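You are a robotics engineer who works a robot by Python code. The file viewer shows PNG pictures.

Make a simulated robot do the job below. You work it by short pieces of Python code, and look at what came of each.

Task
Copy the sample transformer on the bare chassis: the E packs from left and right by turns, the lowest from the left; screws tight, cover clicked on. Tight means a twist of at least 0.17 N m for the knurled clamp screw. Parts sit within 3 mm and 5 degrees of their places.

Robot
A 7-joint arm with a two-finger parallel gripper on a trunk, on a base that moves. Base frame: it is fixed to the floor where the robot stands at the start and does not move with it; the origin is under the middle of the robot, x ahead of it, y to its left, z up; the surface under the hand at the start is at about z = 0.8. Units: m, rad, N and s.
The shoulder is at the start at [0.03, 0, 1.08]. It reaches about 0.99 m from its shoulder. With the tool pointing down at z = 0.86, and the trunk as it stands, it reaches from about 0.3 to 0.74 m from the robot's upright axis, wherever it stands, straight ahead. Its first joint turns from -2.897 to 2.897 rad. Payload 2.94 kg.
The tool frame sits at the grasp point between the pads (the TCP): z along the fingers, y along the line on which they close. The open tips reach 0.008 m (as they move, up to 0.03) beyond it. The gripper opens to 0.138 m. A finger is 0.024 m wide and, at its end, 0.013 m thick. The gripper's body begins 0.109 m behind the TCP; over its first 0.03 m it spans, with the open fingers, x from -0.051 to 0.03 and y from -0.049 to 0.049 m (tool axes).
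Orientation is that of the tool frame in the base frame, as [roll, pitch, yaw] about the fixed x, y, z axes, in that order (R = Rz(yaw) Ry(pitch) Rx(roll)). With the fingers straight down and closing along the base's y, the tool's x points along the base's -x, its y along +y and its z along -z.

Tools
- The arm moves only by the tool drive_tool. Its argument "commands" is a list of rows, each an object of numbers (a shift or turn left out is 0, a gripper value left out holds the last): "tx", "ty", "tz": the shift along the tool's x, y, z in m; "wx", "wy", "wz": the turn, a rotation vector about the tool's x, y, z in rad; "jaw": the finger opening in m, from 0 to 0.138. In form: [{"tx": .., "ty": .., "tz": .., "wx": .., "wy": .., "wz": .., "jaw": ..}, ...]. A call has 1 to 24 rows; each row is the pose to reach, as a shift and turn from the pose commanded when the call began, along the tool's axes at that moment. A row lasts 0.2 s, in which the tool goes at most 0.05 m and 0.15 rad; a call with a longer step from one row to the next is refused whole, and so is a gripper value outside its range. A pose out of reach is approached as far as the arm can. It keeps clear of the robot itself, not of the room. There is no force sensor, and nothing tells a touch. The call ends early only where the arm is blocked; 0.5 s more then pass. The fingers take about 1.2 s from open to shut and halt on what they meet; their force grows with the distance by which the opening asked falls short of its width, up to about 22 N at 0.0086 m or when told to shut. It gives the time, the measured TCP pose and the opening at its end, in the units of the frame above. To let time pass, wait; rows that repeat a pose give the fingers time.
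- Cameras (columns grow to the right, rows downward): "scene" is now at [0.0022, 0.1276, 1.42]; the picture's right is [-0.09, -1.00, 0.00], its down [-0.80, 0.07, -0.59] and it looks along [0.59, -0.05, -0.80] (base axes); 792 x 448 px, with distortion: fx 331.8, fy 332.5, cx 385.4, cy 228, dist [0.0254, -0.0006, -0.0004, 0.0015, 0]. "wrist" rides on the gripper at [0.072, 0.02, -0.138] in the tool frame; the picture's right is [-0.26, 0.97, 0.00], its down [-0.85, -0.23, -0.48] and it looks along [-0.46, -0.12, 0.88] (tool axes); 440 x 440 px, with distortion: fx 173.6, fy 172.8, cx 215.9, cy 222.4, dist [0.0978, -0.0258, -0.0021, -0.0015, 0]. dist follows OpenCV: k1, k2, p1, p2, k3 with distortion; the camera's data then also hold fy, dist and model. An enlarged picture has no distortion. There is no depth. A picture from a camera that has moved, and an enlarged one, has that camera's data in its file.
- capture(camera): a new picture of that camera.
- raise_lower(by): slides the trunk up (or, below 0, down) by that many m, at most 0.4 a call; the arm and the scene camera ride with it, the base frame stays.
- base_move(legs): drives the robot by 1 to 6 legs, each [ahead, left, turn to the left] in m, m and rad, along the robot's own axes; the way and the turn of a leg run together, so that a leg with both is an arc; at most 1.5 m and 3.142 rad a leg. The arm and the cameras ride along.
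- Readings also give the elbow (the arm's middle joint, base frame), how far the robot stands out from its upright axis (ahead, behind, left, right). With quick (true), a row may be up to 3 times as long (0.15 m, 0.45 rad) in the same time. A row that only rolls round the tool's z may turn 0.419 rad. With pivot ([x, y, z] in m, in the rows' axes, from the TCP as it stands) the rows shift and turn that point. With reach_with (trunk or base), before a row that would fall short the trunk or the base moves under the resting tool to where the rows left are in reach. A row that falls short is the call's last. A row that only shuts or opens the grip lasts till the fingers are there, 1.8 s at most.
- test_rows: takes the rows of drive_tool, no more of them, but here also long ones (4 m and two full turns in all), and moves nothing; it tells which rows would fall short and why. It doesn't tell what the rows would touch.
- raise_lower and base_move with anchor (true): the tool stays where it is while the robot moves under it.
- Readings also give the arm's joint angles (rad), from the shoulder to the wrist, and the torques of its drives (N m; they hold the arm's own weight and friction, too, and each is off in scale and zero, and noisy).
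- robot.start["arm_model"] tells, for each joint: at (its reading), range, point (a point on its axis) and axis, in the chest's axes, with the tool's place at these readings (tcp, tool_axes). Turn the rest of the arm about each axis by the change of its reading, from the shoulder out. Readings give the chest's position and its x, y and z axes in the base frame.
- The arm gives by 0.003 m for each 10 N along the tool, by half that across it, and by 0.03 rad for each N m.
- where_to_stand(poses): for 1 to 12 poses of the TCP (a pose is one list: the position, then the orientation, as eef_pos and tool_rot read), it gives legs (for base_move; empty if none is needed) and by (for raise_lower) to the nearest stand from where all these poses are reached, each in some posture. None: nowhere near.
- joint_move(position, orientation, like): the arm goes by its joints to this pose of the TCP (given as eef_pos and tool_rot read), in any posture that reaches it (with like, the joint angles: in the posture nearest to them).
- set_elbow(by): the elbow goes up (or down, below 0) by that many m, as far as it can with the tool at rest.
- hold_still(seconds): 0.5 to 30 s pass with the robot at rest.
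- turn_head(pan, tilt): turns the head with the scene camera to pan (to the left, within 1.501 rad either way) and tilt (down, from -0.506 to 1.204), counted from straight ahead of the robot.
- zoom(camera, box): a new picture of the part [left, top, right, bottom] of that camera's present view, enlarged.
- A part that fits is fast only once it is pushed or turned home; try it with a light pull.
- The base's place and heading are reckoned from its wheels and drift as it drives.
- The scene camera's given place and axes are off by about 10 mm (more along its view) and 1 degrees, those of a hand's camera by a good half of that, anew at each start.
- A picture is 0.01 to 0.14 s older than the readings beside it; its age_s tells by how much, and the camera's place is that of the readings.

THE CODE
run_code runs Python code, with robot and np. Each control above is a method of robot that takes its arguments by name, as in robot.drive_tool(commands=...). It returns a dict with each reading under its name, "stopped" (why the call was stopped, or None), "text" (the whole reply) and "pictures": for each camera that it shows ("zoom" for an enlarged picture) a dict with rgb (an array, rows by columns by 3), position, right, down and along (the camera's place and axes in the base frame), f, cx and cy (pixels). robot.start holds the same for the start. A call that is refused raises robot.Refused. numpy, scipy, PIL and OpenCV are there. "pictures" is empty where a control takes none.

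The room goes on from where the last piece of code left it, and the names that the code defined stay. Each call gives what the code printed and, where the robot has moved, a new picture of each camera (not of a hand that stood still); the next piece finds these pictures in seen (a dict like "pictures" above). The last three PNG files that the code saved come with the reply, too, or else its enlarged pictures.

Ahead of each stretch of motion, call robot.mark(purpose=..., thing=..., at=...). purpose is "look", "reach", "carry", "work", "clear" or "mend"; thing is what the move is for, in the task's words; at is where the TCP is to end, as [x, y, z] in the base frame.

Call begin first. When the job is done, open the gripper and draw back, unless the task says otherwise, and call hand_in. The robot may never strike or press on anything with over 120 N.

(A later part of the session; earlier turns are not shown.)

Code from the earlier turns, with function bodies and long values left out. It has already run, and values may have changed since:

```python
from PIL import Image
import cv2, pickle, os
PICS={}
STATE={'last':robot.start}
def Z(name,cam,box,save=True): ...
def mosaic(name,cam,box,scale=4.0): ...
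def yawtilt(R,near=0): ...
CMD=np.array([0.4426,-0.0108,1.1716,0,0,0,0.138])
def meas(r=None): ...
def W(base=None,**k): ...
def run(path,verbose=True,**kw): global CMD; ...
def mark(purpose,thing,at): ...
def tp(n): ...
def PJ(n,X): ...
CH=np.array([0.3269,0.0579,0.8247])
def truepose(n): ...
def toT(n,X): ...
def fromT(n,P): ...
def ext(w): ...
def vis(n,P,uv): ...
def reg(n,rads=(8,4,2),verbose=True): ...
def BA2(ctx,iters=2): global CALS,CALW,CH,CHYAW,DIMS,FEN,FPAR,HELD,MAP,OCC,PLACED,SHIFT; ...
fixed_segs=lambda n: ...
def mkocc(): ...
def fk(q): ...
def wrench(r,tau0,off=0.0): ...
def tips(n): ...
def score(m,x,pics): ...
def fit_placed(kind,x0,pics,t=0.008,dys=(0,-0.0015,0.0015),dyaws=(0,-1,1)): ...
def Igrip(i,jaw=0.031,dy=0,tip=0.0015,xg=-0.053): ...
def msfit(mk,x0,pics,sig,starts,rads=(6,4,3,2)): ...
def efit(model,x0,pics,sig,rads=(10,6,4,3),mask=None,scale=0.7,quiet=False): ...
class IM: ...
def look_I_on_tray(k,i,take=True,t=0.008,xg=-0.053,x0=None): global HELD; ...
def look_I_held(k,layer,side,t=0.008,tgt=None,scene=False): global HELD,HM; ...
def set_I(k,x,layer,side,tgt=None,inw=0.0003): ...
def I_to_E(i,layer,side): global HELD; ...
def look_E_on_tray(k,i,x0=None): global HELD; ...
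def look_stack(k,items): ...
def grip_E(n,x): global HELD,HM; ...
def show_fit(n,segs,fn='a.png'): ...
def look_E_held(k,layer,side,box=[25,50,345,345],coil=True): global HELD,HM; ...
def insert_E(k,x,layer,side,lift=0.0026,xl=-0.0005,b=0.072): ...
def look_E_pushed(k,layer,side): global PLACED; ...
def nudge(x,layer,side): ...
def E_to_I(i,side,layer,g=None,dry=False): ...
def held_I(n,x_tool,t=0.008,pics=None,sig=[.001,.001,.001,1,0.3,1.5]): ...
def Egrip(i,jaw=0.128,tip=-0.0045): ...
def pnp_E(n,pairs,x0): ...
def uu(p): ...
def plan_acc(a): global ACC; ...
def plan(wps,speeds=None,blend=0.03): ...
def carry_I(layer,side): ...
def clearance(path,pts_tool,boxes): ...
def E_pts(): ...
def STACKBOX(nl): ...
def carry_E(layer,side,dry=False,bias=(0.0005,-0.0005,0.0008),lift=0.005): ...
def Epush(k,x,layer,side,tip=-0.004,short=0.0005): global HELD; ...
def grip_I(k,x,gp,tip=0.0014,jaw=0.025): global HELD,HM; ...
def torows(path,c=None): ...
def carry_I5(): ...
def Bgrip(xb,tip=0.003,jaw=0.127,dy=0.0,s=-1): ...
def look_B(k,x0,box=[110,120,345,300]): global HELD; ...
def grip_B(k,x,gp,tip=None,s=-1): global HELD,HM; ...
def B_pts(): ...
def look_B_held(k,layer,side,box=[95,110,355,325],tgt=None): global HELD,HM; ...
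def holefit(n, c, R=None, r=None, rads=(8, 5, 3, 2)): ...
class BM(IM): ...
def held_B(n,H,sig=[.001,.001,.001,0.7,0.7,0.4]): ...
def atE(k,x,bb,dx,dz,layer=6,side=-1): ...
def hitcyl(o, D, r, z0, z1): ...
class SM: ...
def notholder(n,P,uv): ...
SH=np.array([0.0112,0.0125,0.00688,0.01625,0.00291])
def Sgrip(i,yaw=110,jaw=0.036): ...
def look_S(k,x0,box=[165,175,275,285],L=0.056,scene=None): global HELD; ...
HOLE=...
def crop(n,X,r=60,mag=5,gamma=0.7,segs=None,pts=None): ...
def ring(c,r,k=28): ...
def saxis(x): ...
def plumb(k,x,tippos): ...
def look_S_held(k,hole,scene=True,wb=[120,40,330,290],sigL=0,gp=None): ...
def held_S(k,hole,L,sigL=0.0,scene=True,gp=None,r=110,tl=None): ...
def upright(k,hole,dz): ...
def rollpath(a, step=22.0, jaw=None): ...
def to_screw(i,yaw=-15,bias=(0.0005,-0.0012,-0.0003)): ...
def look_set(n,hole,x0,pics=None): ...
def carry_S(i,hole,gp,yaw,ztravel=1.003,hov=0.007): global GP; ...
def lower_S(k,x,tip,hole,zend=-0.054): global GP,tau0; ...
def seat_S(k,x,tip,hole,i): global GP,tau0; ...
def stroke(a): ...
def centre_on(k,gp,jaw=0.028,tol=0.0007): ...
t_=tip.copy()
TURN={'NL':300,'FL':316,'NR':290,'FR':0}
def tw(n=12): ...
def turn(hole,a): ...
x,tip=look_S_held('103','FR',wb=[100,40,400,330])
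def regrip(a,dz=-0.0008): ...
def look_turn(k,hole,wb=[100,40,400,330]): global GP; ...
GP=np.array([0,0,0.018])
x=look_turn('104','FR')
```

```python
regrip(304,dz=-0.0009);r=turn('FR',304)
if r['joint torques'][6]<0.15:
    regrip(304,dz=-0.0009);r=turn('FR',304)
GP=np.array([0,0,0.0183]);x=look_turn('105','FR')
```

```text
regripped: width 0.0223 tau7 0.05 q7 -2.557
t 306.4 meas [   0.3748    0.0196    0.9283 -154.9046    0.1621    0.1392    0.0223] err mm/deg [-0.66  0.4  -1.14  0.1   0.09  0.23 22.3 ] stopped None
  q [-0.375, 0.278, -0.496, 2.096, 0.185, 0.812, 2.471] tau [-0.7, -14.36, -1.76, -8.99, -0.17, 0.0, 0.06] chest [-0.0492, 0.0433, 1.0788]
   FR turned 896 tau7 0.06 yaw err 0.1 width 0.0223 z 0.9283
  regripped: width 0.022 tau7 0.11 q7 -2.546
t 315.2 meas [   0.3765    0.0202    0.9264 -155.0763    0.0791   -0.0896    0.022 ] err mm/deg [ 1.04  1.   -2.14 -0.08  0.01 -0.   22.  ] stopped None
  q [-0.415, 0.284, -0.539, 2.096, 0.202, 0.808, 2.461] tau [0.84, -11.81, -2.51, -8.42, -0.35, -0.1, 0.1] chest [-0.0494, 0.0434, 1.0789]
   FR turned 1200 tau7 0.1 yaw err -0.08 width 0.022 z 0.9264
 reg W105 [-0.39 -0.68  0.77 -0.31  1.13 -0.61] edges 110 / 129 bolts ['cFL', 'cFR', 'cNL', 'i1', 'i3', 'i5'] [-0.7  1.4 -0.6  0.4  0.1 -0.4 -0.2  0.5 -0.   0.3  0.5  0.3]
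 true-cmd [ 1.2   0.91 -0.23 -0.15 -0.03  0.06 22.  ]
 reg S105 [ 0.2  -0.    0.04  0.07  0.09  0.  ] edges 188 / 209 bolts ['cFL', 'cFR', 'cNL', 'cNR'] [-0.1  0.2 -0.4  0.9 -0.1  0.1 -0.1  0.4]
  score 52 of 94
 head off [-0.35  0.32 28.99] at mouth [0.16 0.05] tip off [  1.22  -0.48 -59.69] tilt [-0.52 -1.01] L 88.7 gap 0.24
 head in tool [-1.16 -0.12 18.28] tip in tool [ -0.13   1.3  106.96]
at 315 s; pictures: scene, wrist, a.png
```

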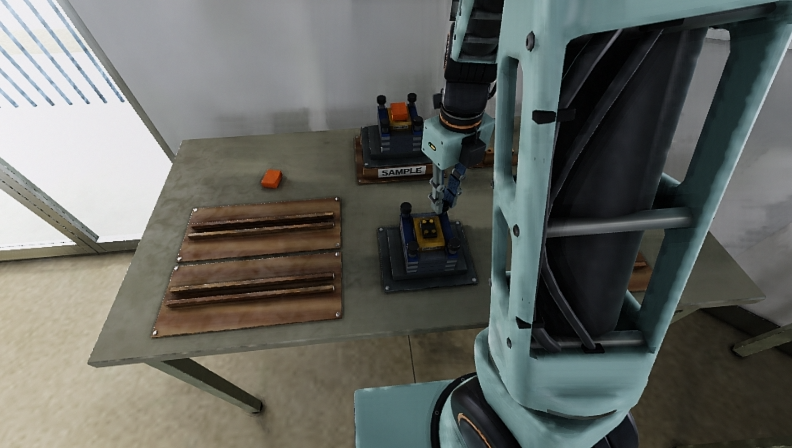

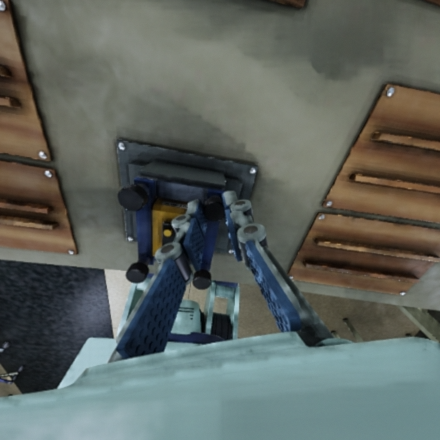

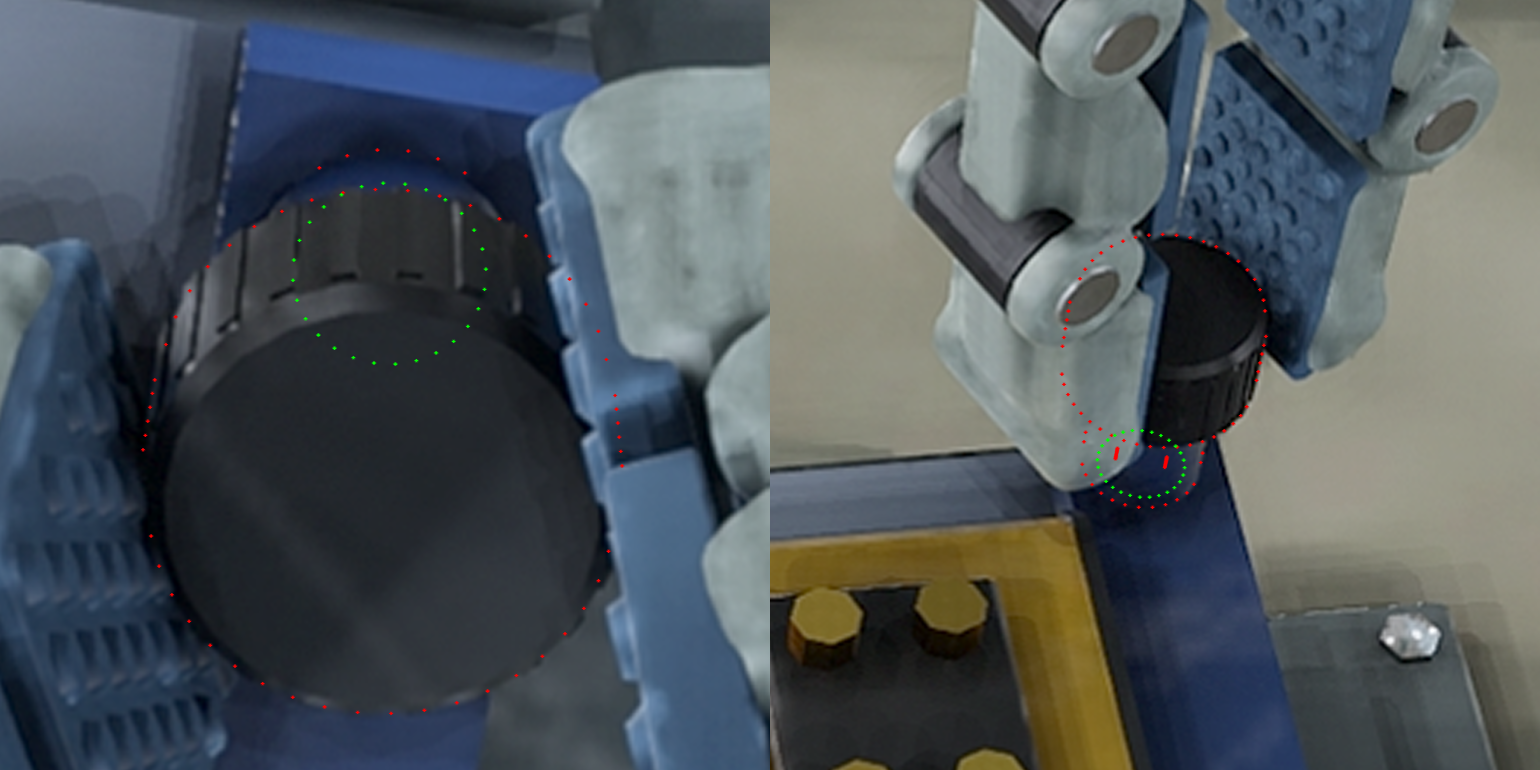

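```python
def knurl(name):
    z=robot.zoom(camera='wrist',box=[178,168,251,241])['pictures']['zoom']['rgb'];KN[name]=z;return z
KN={}
regrip(290,dz=-0.0005);knurl('a0')
for j,a in enumerate([80,35,35,35,35,35,35]):
    r=turn('FR',a);knurl('a%d'%(j+1))
    if r['joint torques'][6]>0.2: break
ims=[(255*(v/255.)**0.5).astype(np.uint8)[110:330,110:330] for v in KN.values()]
Image.fromarray(cv2.resize(np.hstack(ims),None,fx=1.3,fy=1.3,interpolation=cv2.INTER_CUBIC)).save('b.png')
```

```text
regripped: width 0.0219 tau7 0.09 q7 -2.33
t 321.1 meas [ 0.3746  0.0182  0.929  54.866  -0.0195 -0.0278  0.0219] err mm/deg [-0.86 -1.    0.96 -0.13 -0.09  0.06 21.9 ] stopped None
  q [0.134, 0.246, 0.079, 2.101, -0.028, 0.792, -0.997] tau [-0.48, -12.48, -0.46, -8.57, -0.08, -0.51, 0.07] chest [-0.0498, 0.0434, 1.0789]
   FR turned 1280 tau7 0.07 yaw err -0.13 width 0.0219 z 0.929
t 322.0 meas [ 0.3744  0.0187  0.9289 20.0304 -0.1984  0.1106  0.0219] err mm/deg [-1.06 -0.5   0.86  0.03 -0.27  0.2  21.9 ] stopped None
  q [0.047, 0.25, -0.016, 2.096, 0.002, 0.799, -0.414] tau [-0.47, -12.55, -0.63, -9.19, -0.06, -1.05, 0.1] chest [-0.0499, 0.0434, 1.0789]
   FR turned 1315 tau7 0.1 yaw err 0.03 width 0.0219 z 0.9289
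t 322.9 meas [  0.3749   0.0195   0.9287 -14.9881   0.0413   0.2855   0.0219] err mm/deg [-0.56  0.3   0.66  0.01 -0.03  0.37 21.9 ] stopped None
  q [-0.035, 0.251, -0.108, 2.096, 0.037, 0.801, 0.166] tau [0.13, -12.47, -1.66, -8.54, -0.4, -0.62, 0.08] chest [-0.0497, 0.0435, 1.0789]
   FR turned 1350 tau7 0.08 yaw err 0.01 width 0.0219 z 0.9287
t 323.8 meas [  0.3751   0.0199   0.9286 -50.168    0.2271  -0.004    0.0219] err mm/deg [-0.36  0.7   0.56 -0.17  0.16  0.08 21.9 ] stopped None
  q [-0.119, 0.253, -0.204, 2.1, 0.075, 0.798, 0.745] tau [0.17, -12.75, -1.91, -8.38, -0.44, -0.73, 0.11] chest [-0.0497, 0.0435, 1.0789]
   FR turned 1385 tau7 0.11 yaw err -0.17 width 0.0219 z 0.9286
t 324.7 meas [  0.3754   0.0201   0.9278 -84.7168   0.2145   0.169    0.0219] err mm/deg [-0.06  0.9  -0.24  0.28  0.15  0.26 21.9 ] stopped None
  q [-0.202, 0.262, -0.3, 2.094, 0.113, 0.805, 1.312] tau [0.92, -12.2, -2.44, -8.81, -0.44, -0.67, 0.21] chest [-0.0496, 0.0436, 1.0789]
   FR turned 1420 tau7 0.21 yaw err 0.28 width 0.0219 z 0.9278
at 325 s; pictures: scene, wrist, b.png
```

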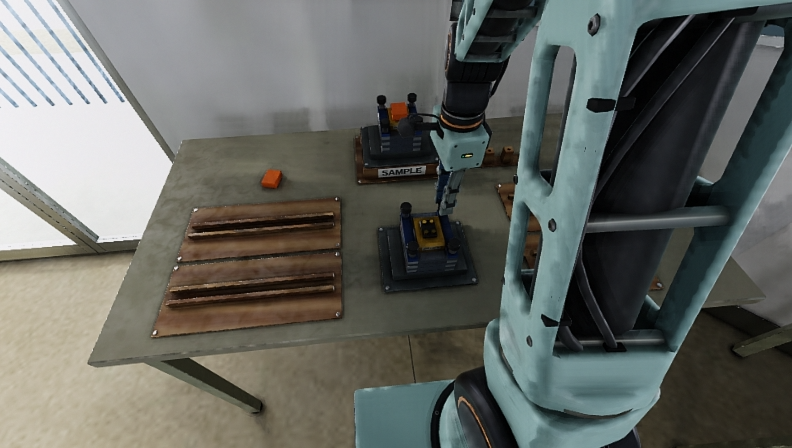

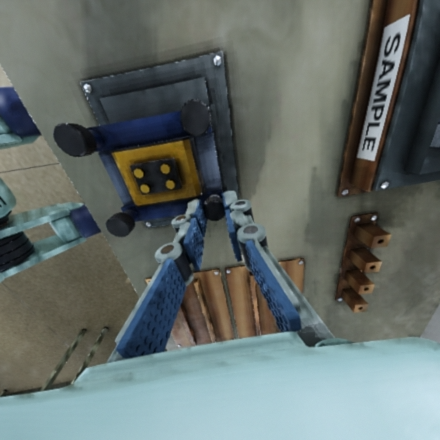

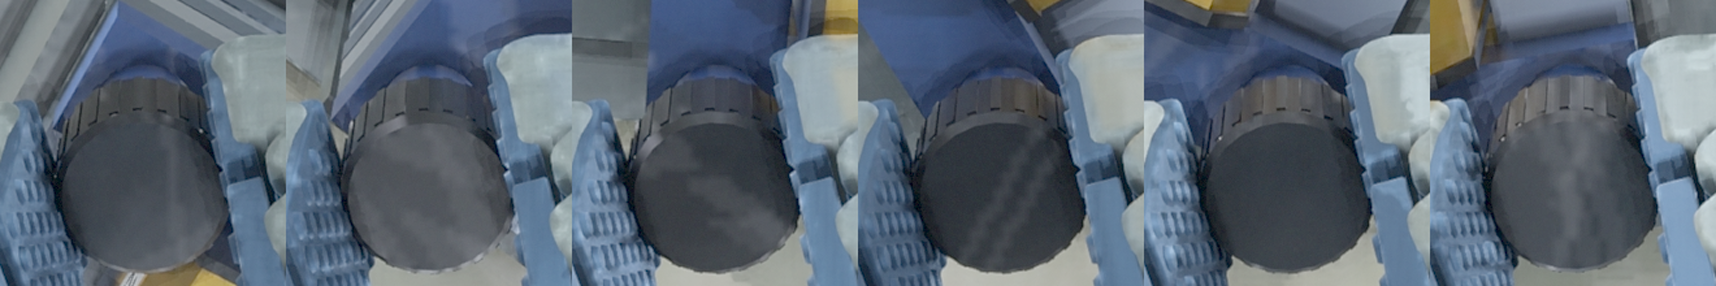

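```python
r=turn('FR',25);knurl('a6')
def strip(keys):
    ims=[(255*(KN[k]/255.)**0.5).astype(np.uint8)[135:300,135:305] for k in keys]
    Image.fromarray(cv2.resize(np.hstack(ims),None,fx=2.5,fy=2.5,interpolation=cv2.INTER_CUBIC)).save('b.png')
strip(['a4','a5','a6'])
```

```text
t 325.6 meas [   0.3763    0.0188    0.9271 -109.6406    0.2465    0.0089    0.022 ] err mm/deg [ 0.84 -0.4  -0.94  0.36  0.18  0.1  22.  ] stopped None
  q [-0.267, 0.264, -0.374, 2.098, 0.138, 0.801, 1.724] tau [0.7, -12.15, -2.34, -7.42, -0.17, -0.14, 0.27] chest [-0.0495, 0.0434, 1.0789]
   FR turned 1445 tau7 0.27 yaw err 0.36 width 0.022 z 0.9271
at 326 s; pictures: scene, wrist, b.png
```

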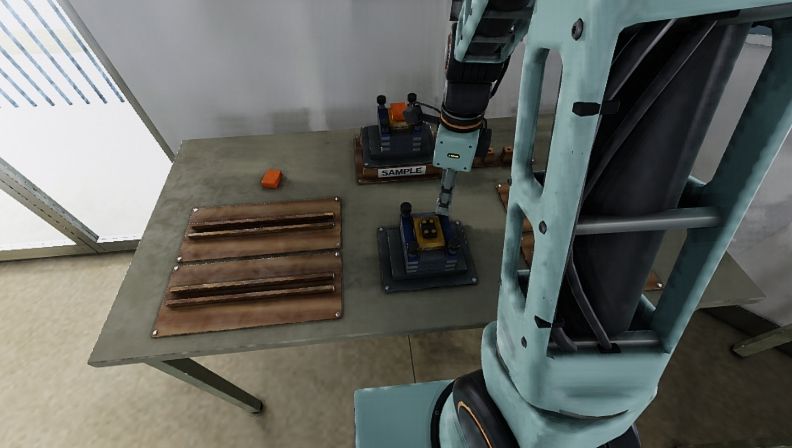

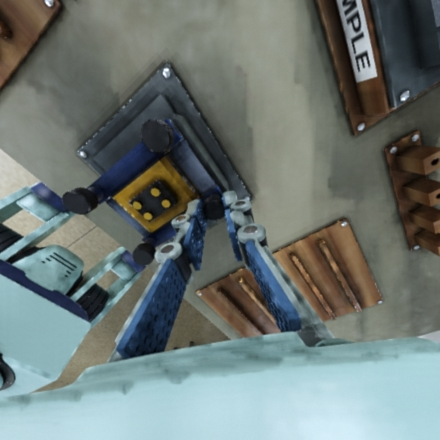

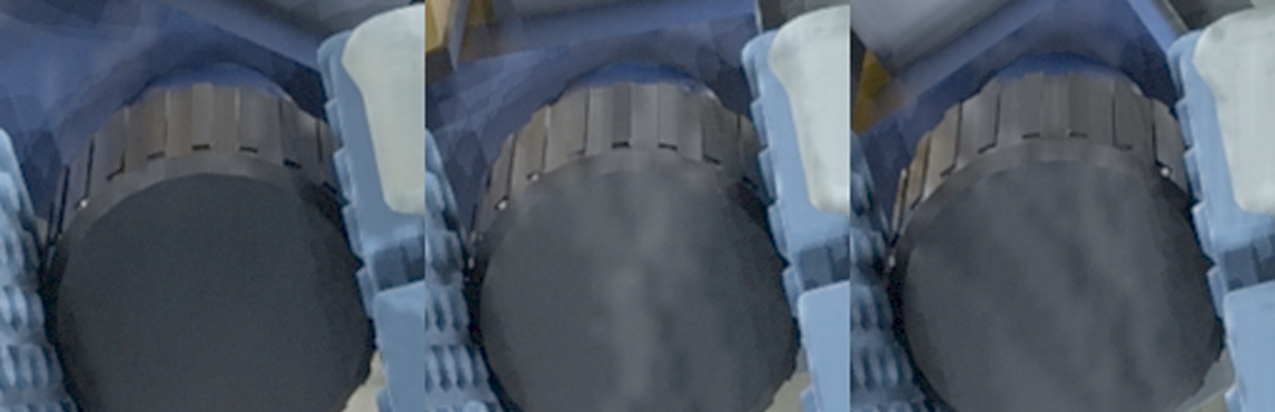

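```python
r=turn('FR',40);knurl('a7');strip(['a5','a6','a7'])
x=look_turn('106','FR')
```

```text
t 326.6 meas [   0.3742    0.0181    0.928  -149.8054    0.0915    0.2521    0.022 ] err mm/deg [-1.26 -1.1  -0.04  0.19  0.02  0.34 22.  ] stopped None
  q [-0.374, 0.279, -0.496, 2.096, 0.183, 0.812, 2.381] tau [0.01, -11.28, -2.34, -8.54, -0.06, -0.67, 0.2] chest [-0.0497, 0.0435, 1.0789]
   FR turned 1485 tau7 0.2 yaw err 0.19 width 0.022 z 0.928
 reg W106 [-0.22 -0.47  0.65  0.04  1.13  0.25] edges 117 / 156 bolts ['cFL', 'cFR', 'cNL', 'cNR', 'i1', 'i3', 'i5'] [-1.   1.2 -0.8  0.6 -0.4 -0.2  0.2  0.4 -0.1  0.2 -0.3  0.3  0.2  0.1]
 true-cmd [-0.78 -0.41  0.43  0.2   0.04  0.45 22.  ]
 reg S106 [0.18 0.03 0.08 0.03 0.07 0.01] edges 190 / 209 bolts ['cFL', 'cFR', 'cNL', 'cNR'] [ 0.   0.1 -0.2  0.8 -0.   0.3 -0.1  0.3]
  score 39 of 87
 head off [-1.5  -1.4  29.98] at mouth [-0.94  0.44] tip off [  0.14   4.04 -58.54] tilt [ 3.52 -1.06] L 88.7 gap 1.23
 head in tool [-0.52  0.6  17.45] tip in tool [  4.03  -2.85 105.97]
at 327 s; pictures: scene, wrist, b.png, a.png
```

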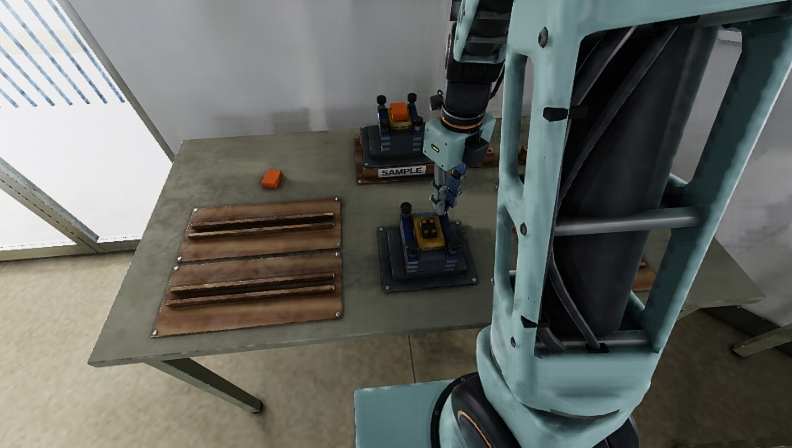

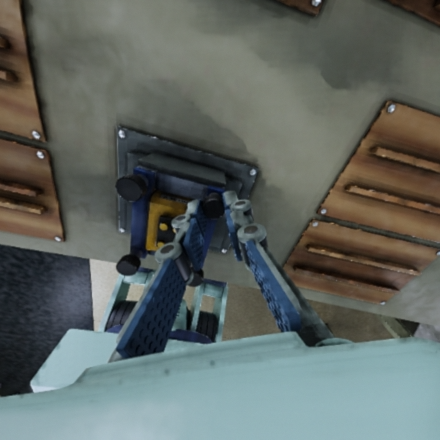

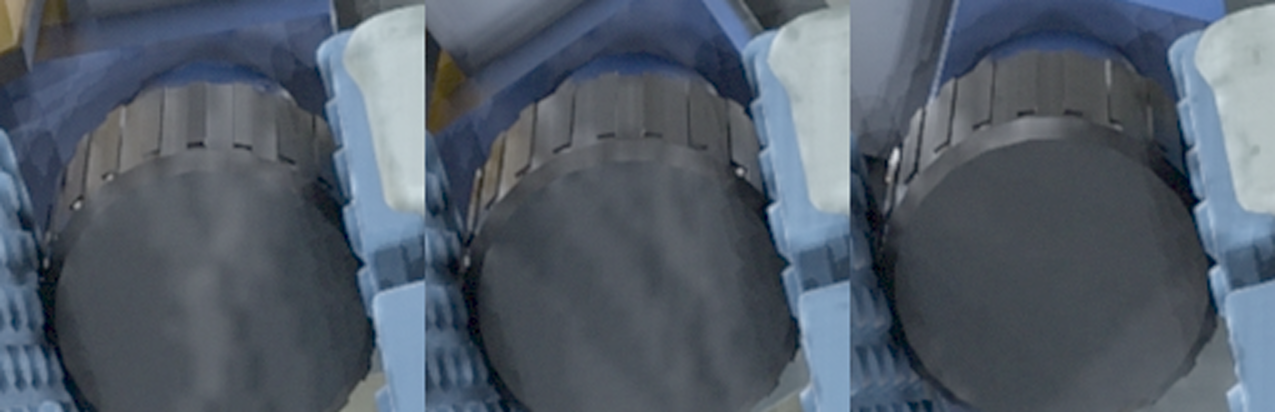

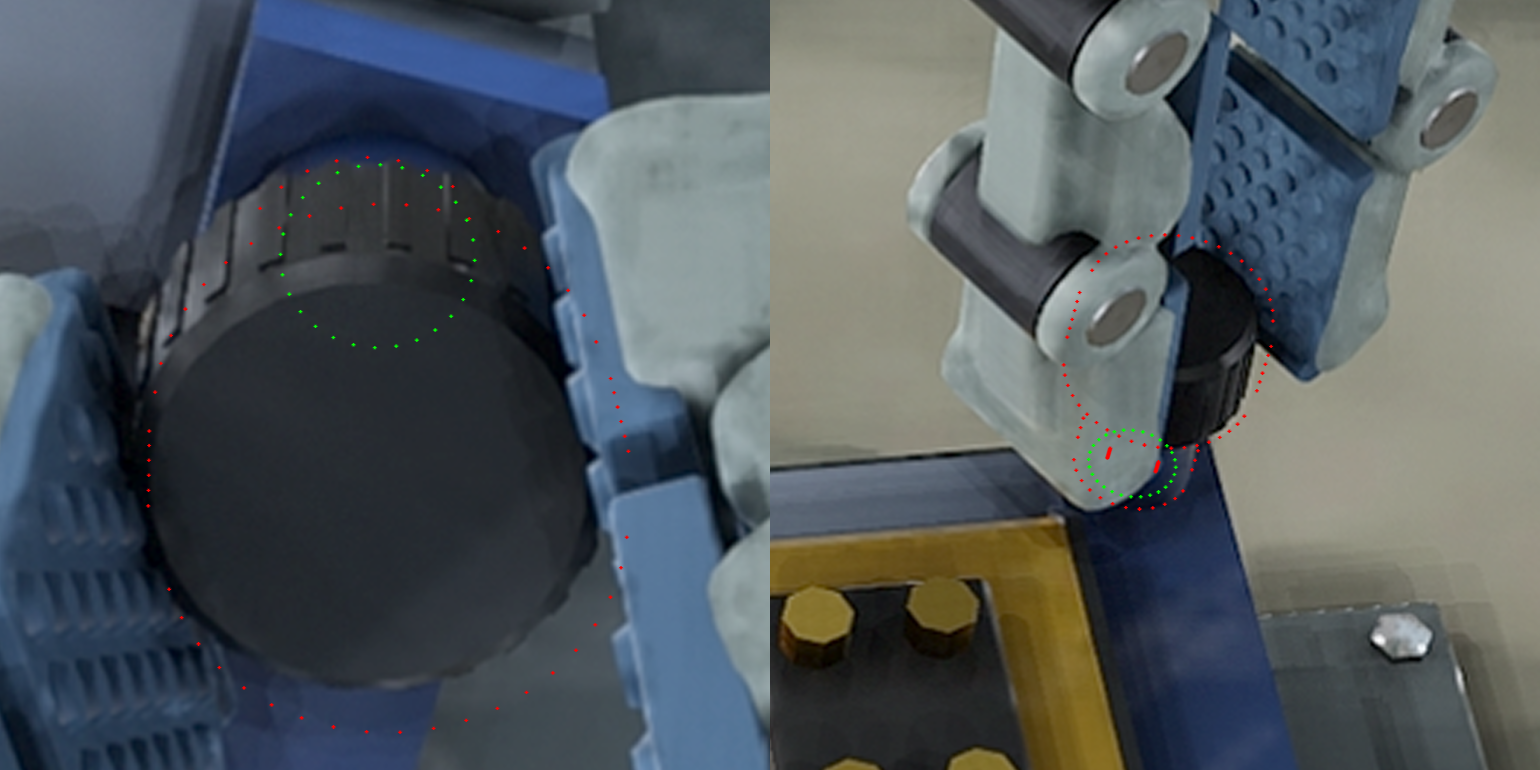

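```python
AX={h:CH+[(1 if h[0]=='F' else -1)*0.0475-0.0001,(1 if h[1]=='L' else -1)*0.038+0.0001,0] for h in HOLE}
def gap_of(h): return 0.00365-min(TURN[h],1400)/360*0.001
def cross_to(h,yaw,bias=(0.0004,0,0.0002),n=17):
    zt=HOLE[h][2]+SH[1]+SH[3]+gap_of(h)
    g=W(p=np.array([AX[h][0],AX[h][1],zt-0.0115+ext(0.022)])-bias,yaw=yaw,tx=0,ty=0,jaw=0.033)
    c=W(jaw=0.033);ge=W(g,yaw=c[3]);pp=plan([W(c,z=0.956),W(ge,z=0.956),ge],[0.004,0.0065,0.004],[0.010,0.010])
    s=np.linspace(0,1,n+1)[1:];s=0.5*s+0.5*(3*s**2-2*s**3)
    pp=np.vstack([c,pp]);p=np.stack([np.interp(s*(len(pp)-1),np.arange(len(pp)),pp[:,j]) for j in range(7)],1)
    w=np.ones(n);w[0]=0.4;w[-2]=0.7;w[-1]=0.25;p[:,3]=c[3]+np.cumsum(w)/w.sum()*(yaw-c[3]);p[:,6]=0.033
    print(robot.test_rows(commands=torows(p))['text']);return p,g
p,g=cross_to('NL',152);print(np.round(p,4))
```

```text
every row is in reach
[[   0.3755    0.0192    0.9318 -142.1303    0.0694   -0.0878    0.033 ]
 [   0.3755    0.0192    0.9372 -122.456     0.0694   -0.0878    0.033 ]
 [   0.3755    0.0192    0.9435 -102.7818    0.0694   -0.0878    0.033 ]
 [   0.3747    0.0198    0.9509  -83.1075    0.0689   -0.0871    0.033 ]
 [   0.3679    0.0253    0.9558  -63.4332    0.0639   -0.0808    0.033 ]
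 [   0.3574    0.0337    0.956   -43.759     0.0563   -0.0712    0.033 ]
 [   0.3464    0.0426    0.956   -24.0847    0.0482   -0.061     0.033 ]
 [   0.335     0.0517    0.956    -4.4104    0.0399   -0.0505    0.033 ]
 [   0.3236    0.0609    0.956    15.2638    0.0316   -0.04      0.033 ]
 [   0.3123    0.07      0.956    34.9381    0.0234   -0.0295    0.033 ]
 [   0.3012    0.0789    0.956    54.6124    0.0153   -0.0194    0.033 ]
 [   0.2907    0.0873    0.956    74.2866    0.0076   -0.0096    0.033 ]
 [   0.2822    0.0942    0.9532   93.9609    0.0014   -0.0018    0.033 ]
 [   0.2802    0.0957    0.9457  113.6352    0.       -0.        0.033 ]
 [   0.2802    0.0957    0.9394  133.3094    0.        0.        0.033 ]
 [   0.2802    0.0957    0.934   147.0814    0.        0.        0.033 ]
 [   0.2802    0.0957    0.9303  152.        0.        0.        0.033 ]]
at 327 s; pictures: scene, wrist
```

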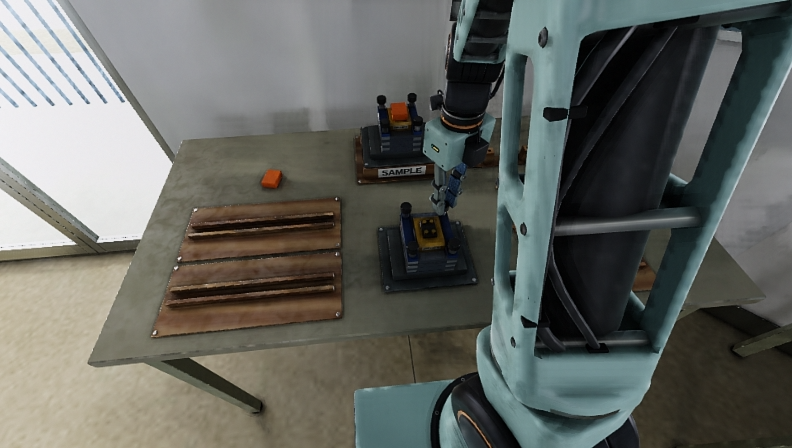

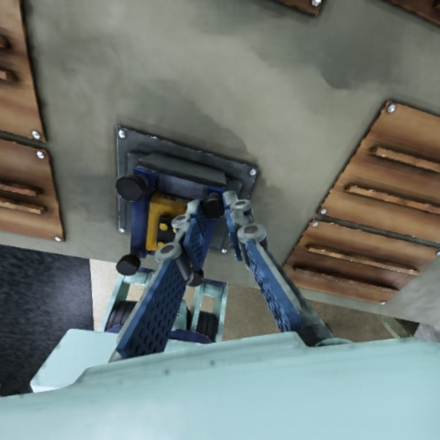

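```python
def look_head(k,hole,wb=[100,0,400,330]):
    n='W'+k;mosaic(n,'wrist',wb,6);reg(n);print(' true-cmd',np.round((truepose(n)-CMD)*[1e3,1e3,1e3,1,1,1,1e3],2))
    mosaic('S'+k,'scene',[365,175,485,300],6);reg('S'+k)
    x0=np.array([AX[hole][0],AX[hole][1],HOLE[hole][2]+SH[1]+SH[3]+gap_of(hole)])
    x,m=look_set(n,hole,x0,pics=[n,'S'+k]);gp=toT(n,x[:3]);print(' head in tool',np.round(gp*1e3,2),'depth',round((ext(0.022)-gp[2])*1e3,2),'predicted gap',round(gap_of(hole)*1e3,2))
    ims=[crop(q,x[:3]-[0,0,0.012],r=110,mag=3.5,segs=m(x,q)) for q in(n,'S'+k)];Image.fromarray(np.hstack(ims)).save('a.png');return x,gp
mark('clear','clamp screw 4',W(dz=0.028));run([W(jaw=0.033)],verbose=False)
mark('reach','clamp screw 1',g);run(p,quick=True)
x,gp=look_head('107','NL')
xx,m=look_set('S107','FR',np.array([AX['FR'][0],AX['FR'][1],0.9097]))
```

```text
t 332.2 meas [  0.279    0.093    0.9292 151.9825   0.0271   0.2452   0.0329] err mm/deg [-1.22 -2.74 -1.08 -0.02  0.03  0.25 -0.1 ] stopped None
  q [-0.696, 0.035, -0.538, 2.377, 0.028, 0.74, -2.515] tau [-0.92, -7.41, 0.11, -7.12, -0.02, 0.13, 0.08] chest [-0.0495, 0.0433, 1.0787]
 reg W107 [ 0.43  0.41  0.38  0.05 -0.02  1.1 ] edges 155 / 157 bolts ['cFL', 'cNL', 'cNR', 'eNR'] [ 3.8 -6.3  4.7 -0.3  0.   0.1  0.7  0.6]
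 true-cmd [ 0.59 -0.89  0.26 -0.02 -0.02  0.26 -0.1 ]
 reg S107 [ 0.12 -0.01  0.18  0.01 -0.08  0.11] edges 170 / 182 bolts ['cFL', 'cFR', 'cNL', 'cNR'] [-0.2  0.3 -0.3  1.   0.2  0.5 -0.3  0.6]
  score 83 of 122
  NL head off [ 0.06  0.08 31.72] gap 2.97
 head in tool [-0.41 -0.88 17.79] depth 11.59 predicted gap 2.82
  score 0 of 0
  FR head off [-0.3   0.3  27.66] gap -1.09
at 332 s; pictures: scene, wrist, a.png
```

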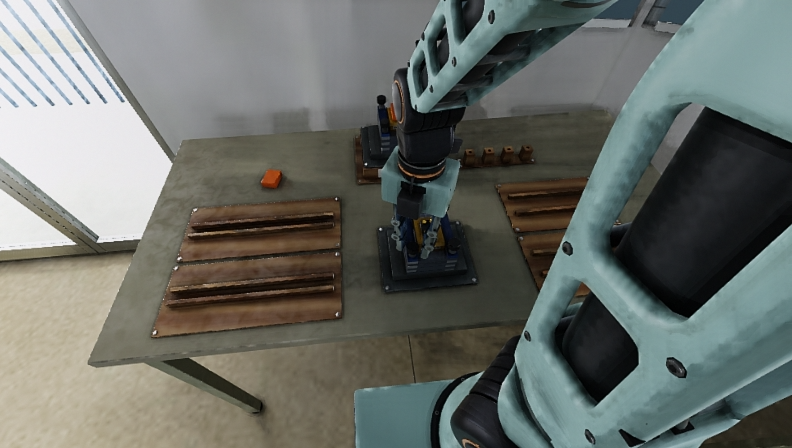

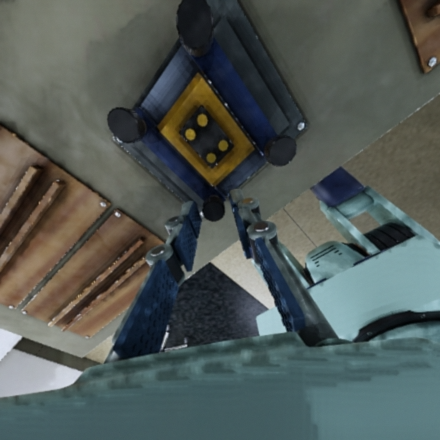

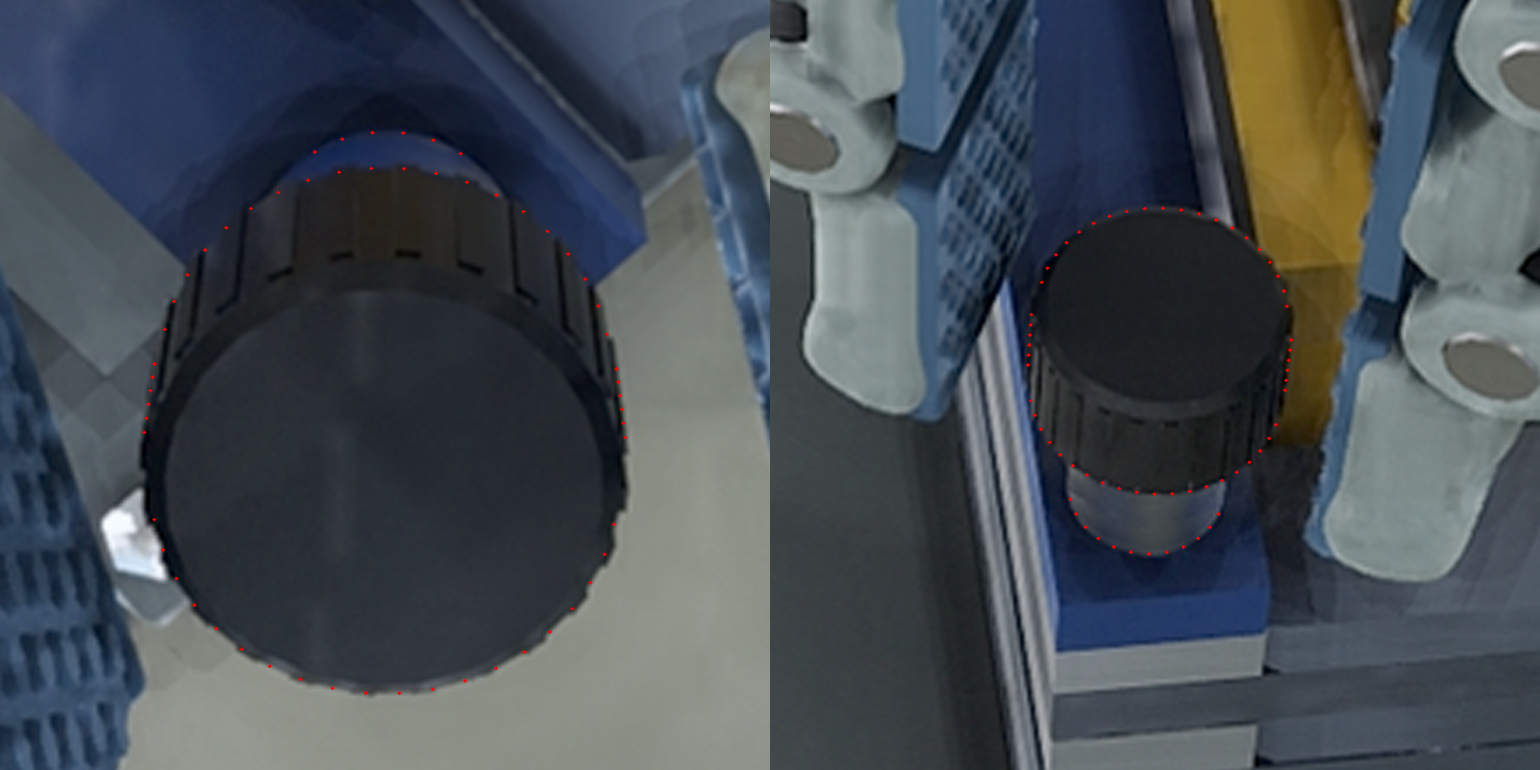

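```python
def run_down(hole,k,gp,a,i,n=3):
    T,R=tp('W'+k);d=R@np.array([gp[0],gp[1],0])*0.6
    mark('work','clamp screw %d'%i,W(dz=-0.003))
    run([W(dx=d[0],dy=d[1],jaw=0.029)],verbose=False);run([W(jaw=0.0)],verbose=False)
    for j in range(n):
        if j: regrip(a,dz=-0.00085)
        r=turn(hole,a)
        if r['joint torques'][6]>0.17: print('twist is up early');break
run_down('NL','107',gp,302,1)
x,gp=look_head('108','NL')
```

```text
t 337.0 meas [   0.2803    0.0954    0.9298 -150.1489    0.0791    0.0454    0.0222] err mm/deg [ 0.05 -0.92 -0.48 -0.15  0.08  0.05 22.2 ] stopped None
  q [-0.71, 0.031, -0.552, 2.382, 0.03, 0.731, 2.758] tau [-0.53, -9.23, 0.04, -8.73, -0.05, 0.04, 0.07] chest [-0.0492, 0.0433, 1.0786]
   NL turned 602 tau7 0.07 yaw err -0.15 width 0.0222 z 0.9298
  regripped: width 0.0218 tau7 0.03 q7 -2.499
t 346.7 meas [   0.2807    0.095     0.9282 -149.9197    0.1077   -0.0038    0.0218] err mm/deg [ 0.45 -1.32 -1.23  0.08  0.11 -0.   21.8 ] stopped None
  q [-0.501, 0.031, -0.337, 2.381, 0.019, 0.73, 2.766] tau [-0.48, -10.07, 0.02, -8.6, -0.02, 0.06, 0.04] chest [-0.0492, 0.0433, 1.0786]
   NL turned 904 tau7 0.04 yaw err 0.08 width 0.0218 z 0.9282
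  regripped: width 0.0221 tau7 0.07 q7 -2.491
t 355.8 meas [   0.2808    0.0945    0.9283 -150.0342    0.1649   -0.1033    0.0221] err mm/deg [ 0.55 -1.82 -0.28 -0.03  0.16 -0.1  22.1 ] stopped None
  q [-0.37, 0.031, -0.204, 2.384, 0.012, 0.724, 2.773] tau [-0.4, -8.84, -0.02, -8.08, 0.01, -0.05, -0.02] chest [-0.0494, 0.0433, 1.0787]
   NL turned 1206 tau7 -0.02 yaw err -0.03 width 0.0221 z 0.9283
 reg W108 [-0.39 -0.61  0.2  -0.05  0.45  0.05] edges 101 / 107 bolts ['cFL', 'cNL', 'eNR2', 'i8'] [-0.7  2.1 -1.1 -0.1 -0.   0.3 -0.4  0.3]
 true-cmd [ 0.5  -0.76 -0.23 -0.01  0.2  -0.08 22.1 ]
 reg S108 [ 0.07  0.01  0.19  0.04 -0.02  0.04] edges 166 / 181 bolts ['cFL', 'cFR', 'cNL', 'cNR'] [-0.1  0.2 -0.2  0.8  0.2  0.4 -0.2  0.6]
  score 47 of 79
  NL head off [ 0.03 -0.1  29.37] gap 0.62
 head in tool [-0.02 -0.04 17.95] depth 11.43 predicted gap 0.3
at 356 s; pictures: scene, wrist, a.png
```

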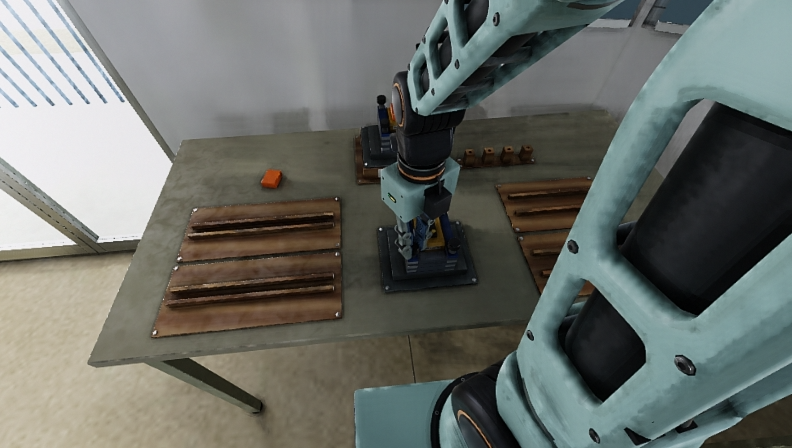

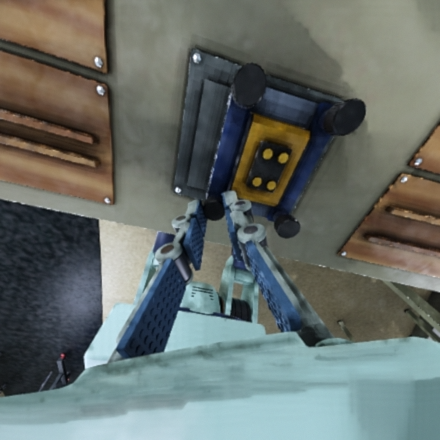

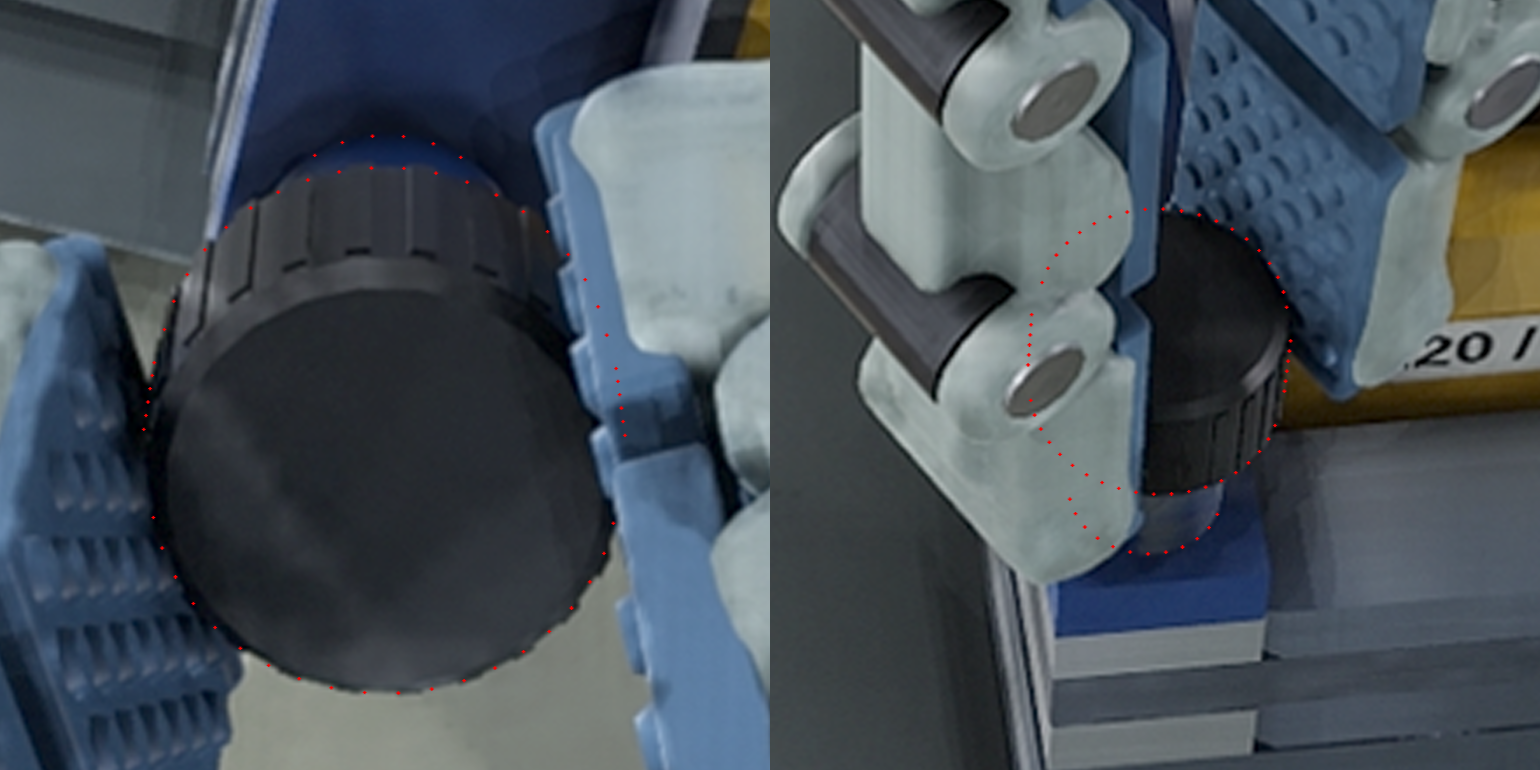

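```python
def unroll(name):
    # side of the head, unrolled about the tool's z, from an enlarged wrist picture
    n='k_'+name;Z(n,'wrist',[178,168,251,241]);T,R=tp(n)
    x0=np.array([*fromT(n,[0,0,0.018]),*yawtilt(R,0)[1],*SH,0.03]);st=[np.r_[R@np.array([a,0,0]),np.zeros(8)] for a in(-0.002,-0.001,0,0.001,0.002)]
    best=None
    for d in st:
        m=SM();xx=efit(m,x0+d,[n],[.001,.001,.0003,0,0,0,0,0,0,0,0],rads=(6,4,3,2),mask=vis,quiet=True);s=score(m,xx,[n])
        if best is None or s>best[0]: best=(s,xx)
    h=toT(n,best[1][:3]);A,Zz=np.meshgrid(np.radians(np.arange(-40,70,0.25)),np.arange(0.0105,-0.001,-0.0001))
    P=np.stack([h[0]+0.011*np.cos(A),h[1]+0.011*np.sin(A),h[2]+Zz],-1).reshape(-1,3);uv=PJ(n,T+P@R.T).reshape(*A.shape,2).astype(np.float32)
    im=cv2.remap(PICS[n]['rgb'],uv[...,0],uv[...,1],cv2.INTER_CUBIC).astype(float).mean(2);im=im/np.median(im)
    KN[name]=np.clip(im*110,0,255).astype(np.uint8);return h
def strips(keys):
    ims=[]
    for k in keys:
        im=cv2.resize(KN[k],None,fx=2.5,fy=1,interpolation=cv2.INTER_CUBIC);im=cv2.cvtColor(im,cv2.COLOR_GRAY2RGB)
        for a in range(0,110,10): cv2.line(im,(a*10,0),(a*10,8),(255,0,0),1)
        cv2.putText(im,k,(4,30),0,0.6,(255,255,0),1);ims.append(im)
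    Image.fromarray(np.vstack(ims)).save('b.png')
regrip(308,dz=-0.0004);unroll('b0');keys=['b0'];hi=0
for j,a in enumerate([172,20,20,20,20,20,20]):
    r=turn('NL',a);keys.append('b%d'%(j+1));print('   head in tool',np.round(unroll(keys[-1])*1e3,2))
    hi+=r['joint torques'][6]>0.19
    if hi>=3: break
strips(keys)
```

```text
regripped: width 0.0222 tau7 0.05 q7 -2.599
t 363.3 meas [  0.2799   0.0945   0.9277 -14.014    0.0364   0.2862   0.0222] err mm/deg [-0.35 -1.82 -0.48 -0.01  0.04  0.29 22.2 ] stopped None
  q [-0.248, 0.035, -0.079, 2.379, 0.005, 0.733, 0.41] tau [0.07, -10.02, -0.41, -9.79, 0.0, -0.33, -0.02] chest [-0.0494, 0.0433, 1.0786]
   NL turned 1378 tau7 -0.02 yaw err -0.01 width 0.0222 z 0.9277
   head in tool [-0.09  0.13 17.78]
t 364.1 meas [  0.2799   0.0946   0.9277 -34.0104   0.0281  -0.019    0.0222] err mm/deg [-0.35 -1.72 -0.48 -0.01  0.03 -0.02 22.2 ] stopped None
  q [-0.255, 0.033, -0.086, 2.382, 0.005, 0.728, 0.759] tau [-0.55, -10.63, -0.29, -9.9, -0.15, -0.75, 0.07] chest [-0.0496, 0.0433, 1.0787]
   NL turned 1398 tau7 0.07 yaw err -0.01 width 0.0222 z 0.9277
   head in tool [ 0.    0.04 17.88]
t 364.8 meas [  0.2803   0.0944   0.9278 -53.7196   0.029    0.3477   0.0216] err mm/deg [ 0.05 -1.92 -0.38  0.28  0.03  0.35 21.6 ] stopped None
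  q [-0.258, 0.035, -0.091, 2.379, 0.007, 0.731, 1.1] tau [-0.57, -10.37, -0.14, -8.93, 0.27, -0.23, 0.17] chest [-0.0493, 0.0432, 1.0787]
   NL turned 1418 tau7 0.17 yaw err 0.28 width 0.0216 z 0.9278
   head in tool [ 0.47  0.11 17.87]
t 365.5 meas [  0.2803   0.0944   0.9281 -73.8878   0.0921   0.3005   0.0216] err mm/deg [ 0.05 -1.92 -0.08  0.11  0.09  0.3  21.6 ] stopped None
  q [-0.264, 0.035, -0.098, 2.377, 0.009, 0.735, 1.447] tau [-0.66, -10.13, -0.27, -8.93, 0.31, -0.09, 0.24] chest [-0.0493, 0.0432, 1.0787]
   NL turned 1438 tau7 0.24 yaw err 0.11 width 0.0216 z 0.9281
   head in tool [ 0.6   0.21 17.74]
t 366.2 meas [  0.2797   0.0947   0.929  -93.7699  -0.0556   0.0271   0.0218] err mm/deg [-0.55 -1.62  0.82  0.23 -0.06  0.03 21.8 ] stopped None
  q [-0.271, 0.031, -0.101, 2.382, 0.003, 0.73, 1.803] tau [-0.23, -9.02, -0.32, -8.27, 0.28, -0.15, 0.25] chest [-0.0495, 0.0432, 1.0787]
   NL turned 1458 tau7 0.25 yaw err 0.23 width 0.0218 z 0.929
   head in tool [ 0.64  0.26 17.96]
t 367.3 meas [   0.2811    0.0963    0.9292 -113.7661    0.0912   -0.0773    0.0218] err mm/deg [ 0.85 -0.02  1.02  0.23  0.09 -0.08 21.8 ] stopped None
  q [-0.276, 0.031, -0.106, 2.379, 0.005, 0.731, 2.152] tau [-0.15, -8.33, -0.42, -6.53, 0.09, 0.17, 0.19] chest [-0.0495, 0.0433, 1.0787]
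   NL turned 1478 tau7 0.19 yaw err 0.23 width 0.0218 z 0.9292
   head in tool [-0.03  0.31 18.23]
t 368.2 meas [   0.2809    0.0958    0.9291 -133.8768    0.1443    0.0674    0.0216] err mm/deg [ 0.65 -0.52  0.92  0.12  0.14  0.07 21.6 ] stopped None
  q [-0.281, 0.031, -0.113, 2.379, 0.007, 0.731, 2.498] tau [-0.4, -7.96, -0.22, -6.87, 0.21, 0.09, 0.24] chest [-0.0495, 0.0432, 1.0787]
   NL turned 1498 tau7 0.24 yaw err 0.12 width 0.0216 z 0.9291
   head in tool [ 0.55  0.28 18.07]
at 368 s; pictures: scene, wrist, b.png
```

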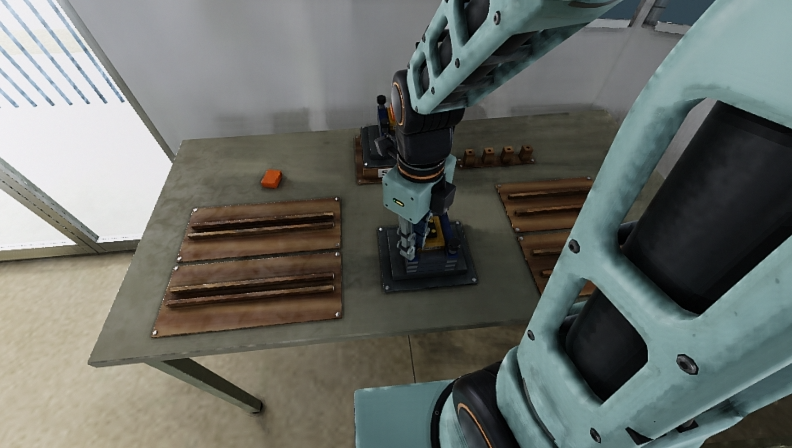

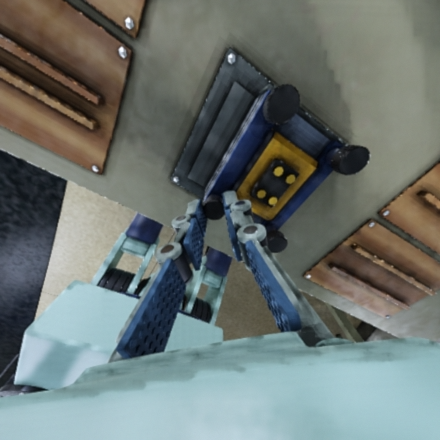

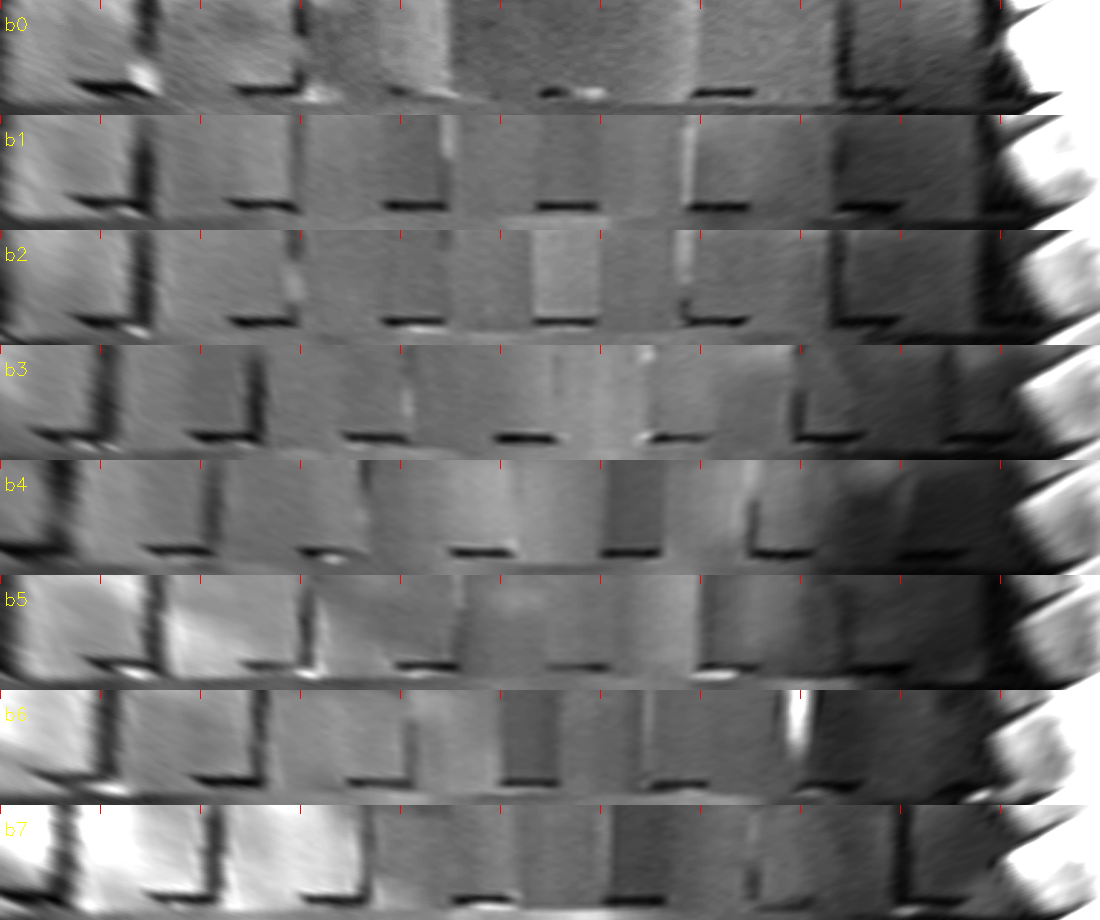

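```python
for s_ in(0.5,0.5,1.0):
    r=robot.hold_still(seconds=s_);print(r['time'],r['joint torques'],r['joint angles'][6],np.round(meas(r)-CMD,4))
```

```text
368.7 [-0.38, -7.9, -0.02, -6.91, 0.09, 0.05, 0.2] 2.499 [ 0.0007 -0.0005  0.0009  0.0086  0.1444  0.0671  0.0216]
369.2 [-0.46, -7.96, -0.12, -6.94, 0.12, 0.03, 0.12] 2.501 [ 0.0007 -0.0005  0.0009  0.0086  0.1444  0.0671  0.0216]
370.2 [-0.5, -8.05, -0.07, -6.99, 0.09, 0.02, 0.11] 2.501 [ 0.0007 -0.0005  0.0009  0.0086  0.1444  0.0671  0.0216]
at 370 s; pictures: scene, wrist
```

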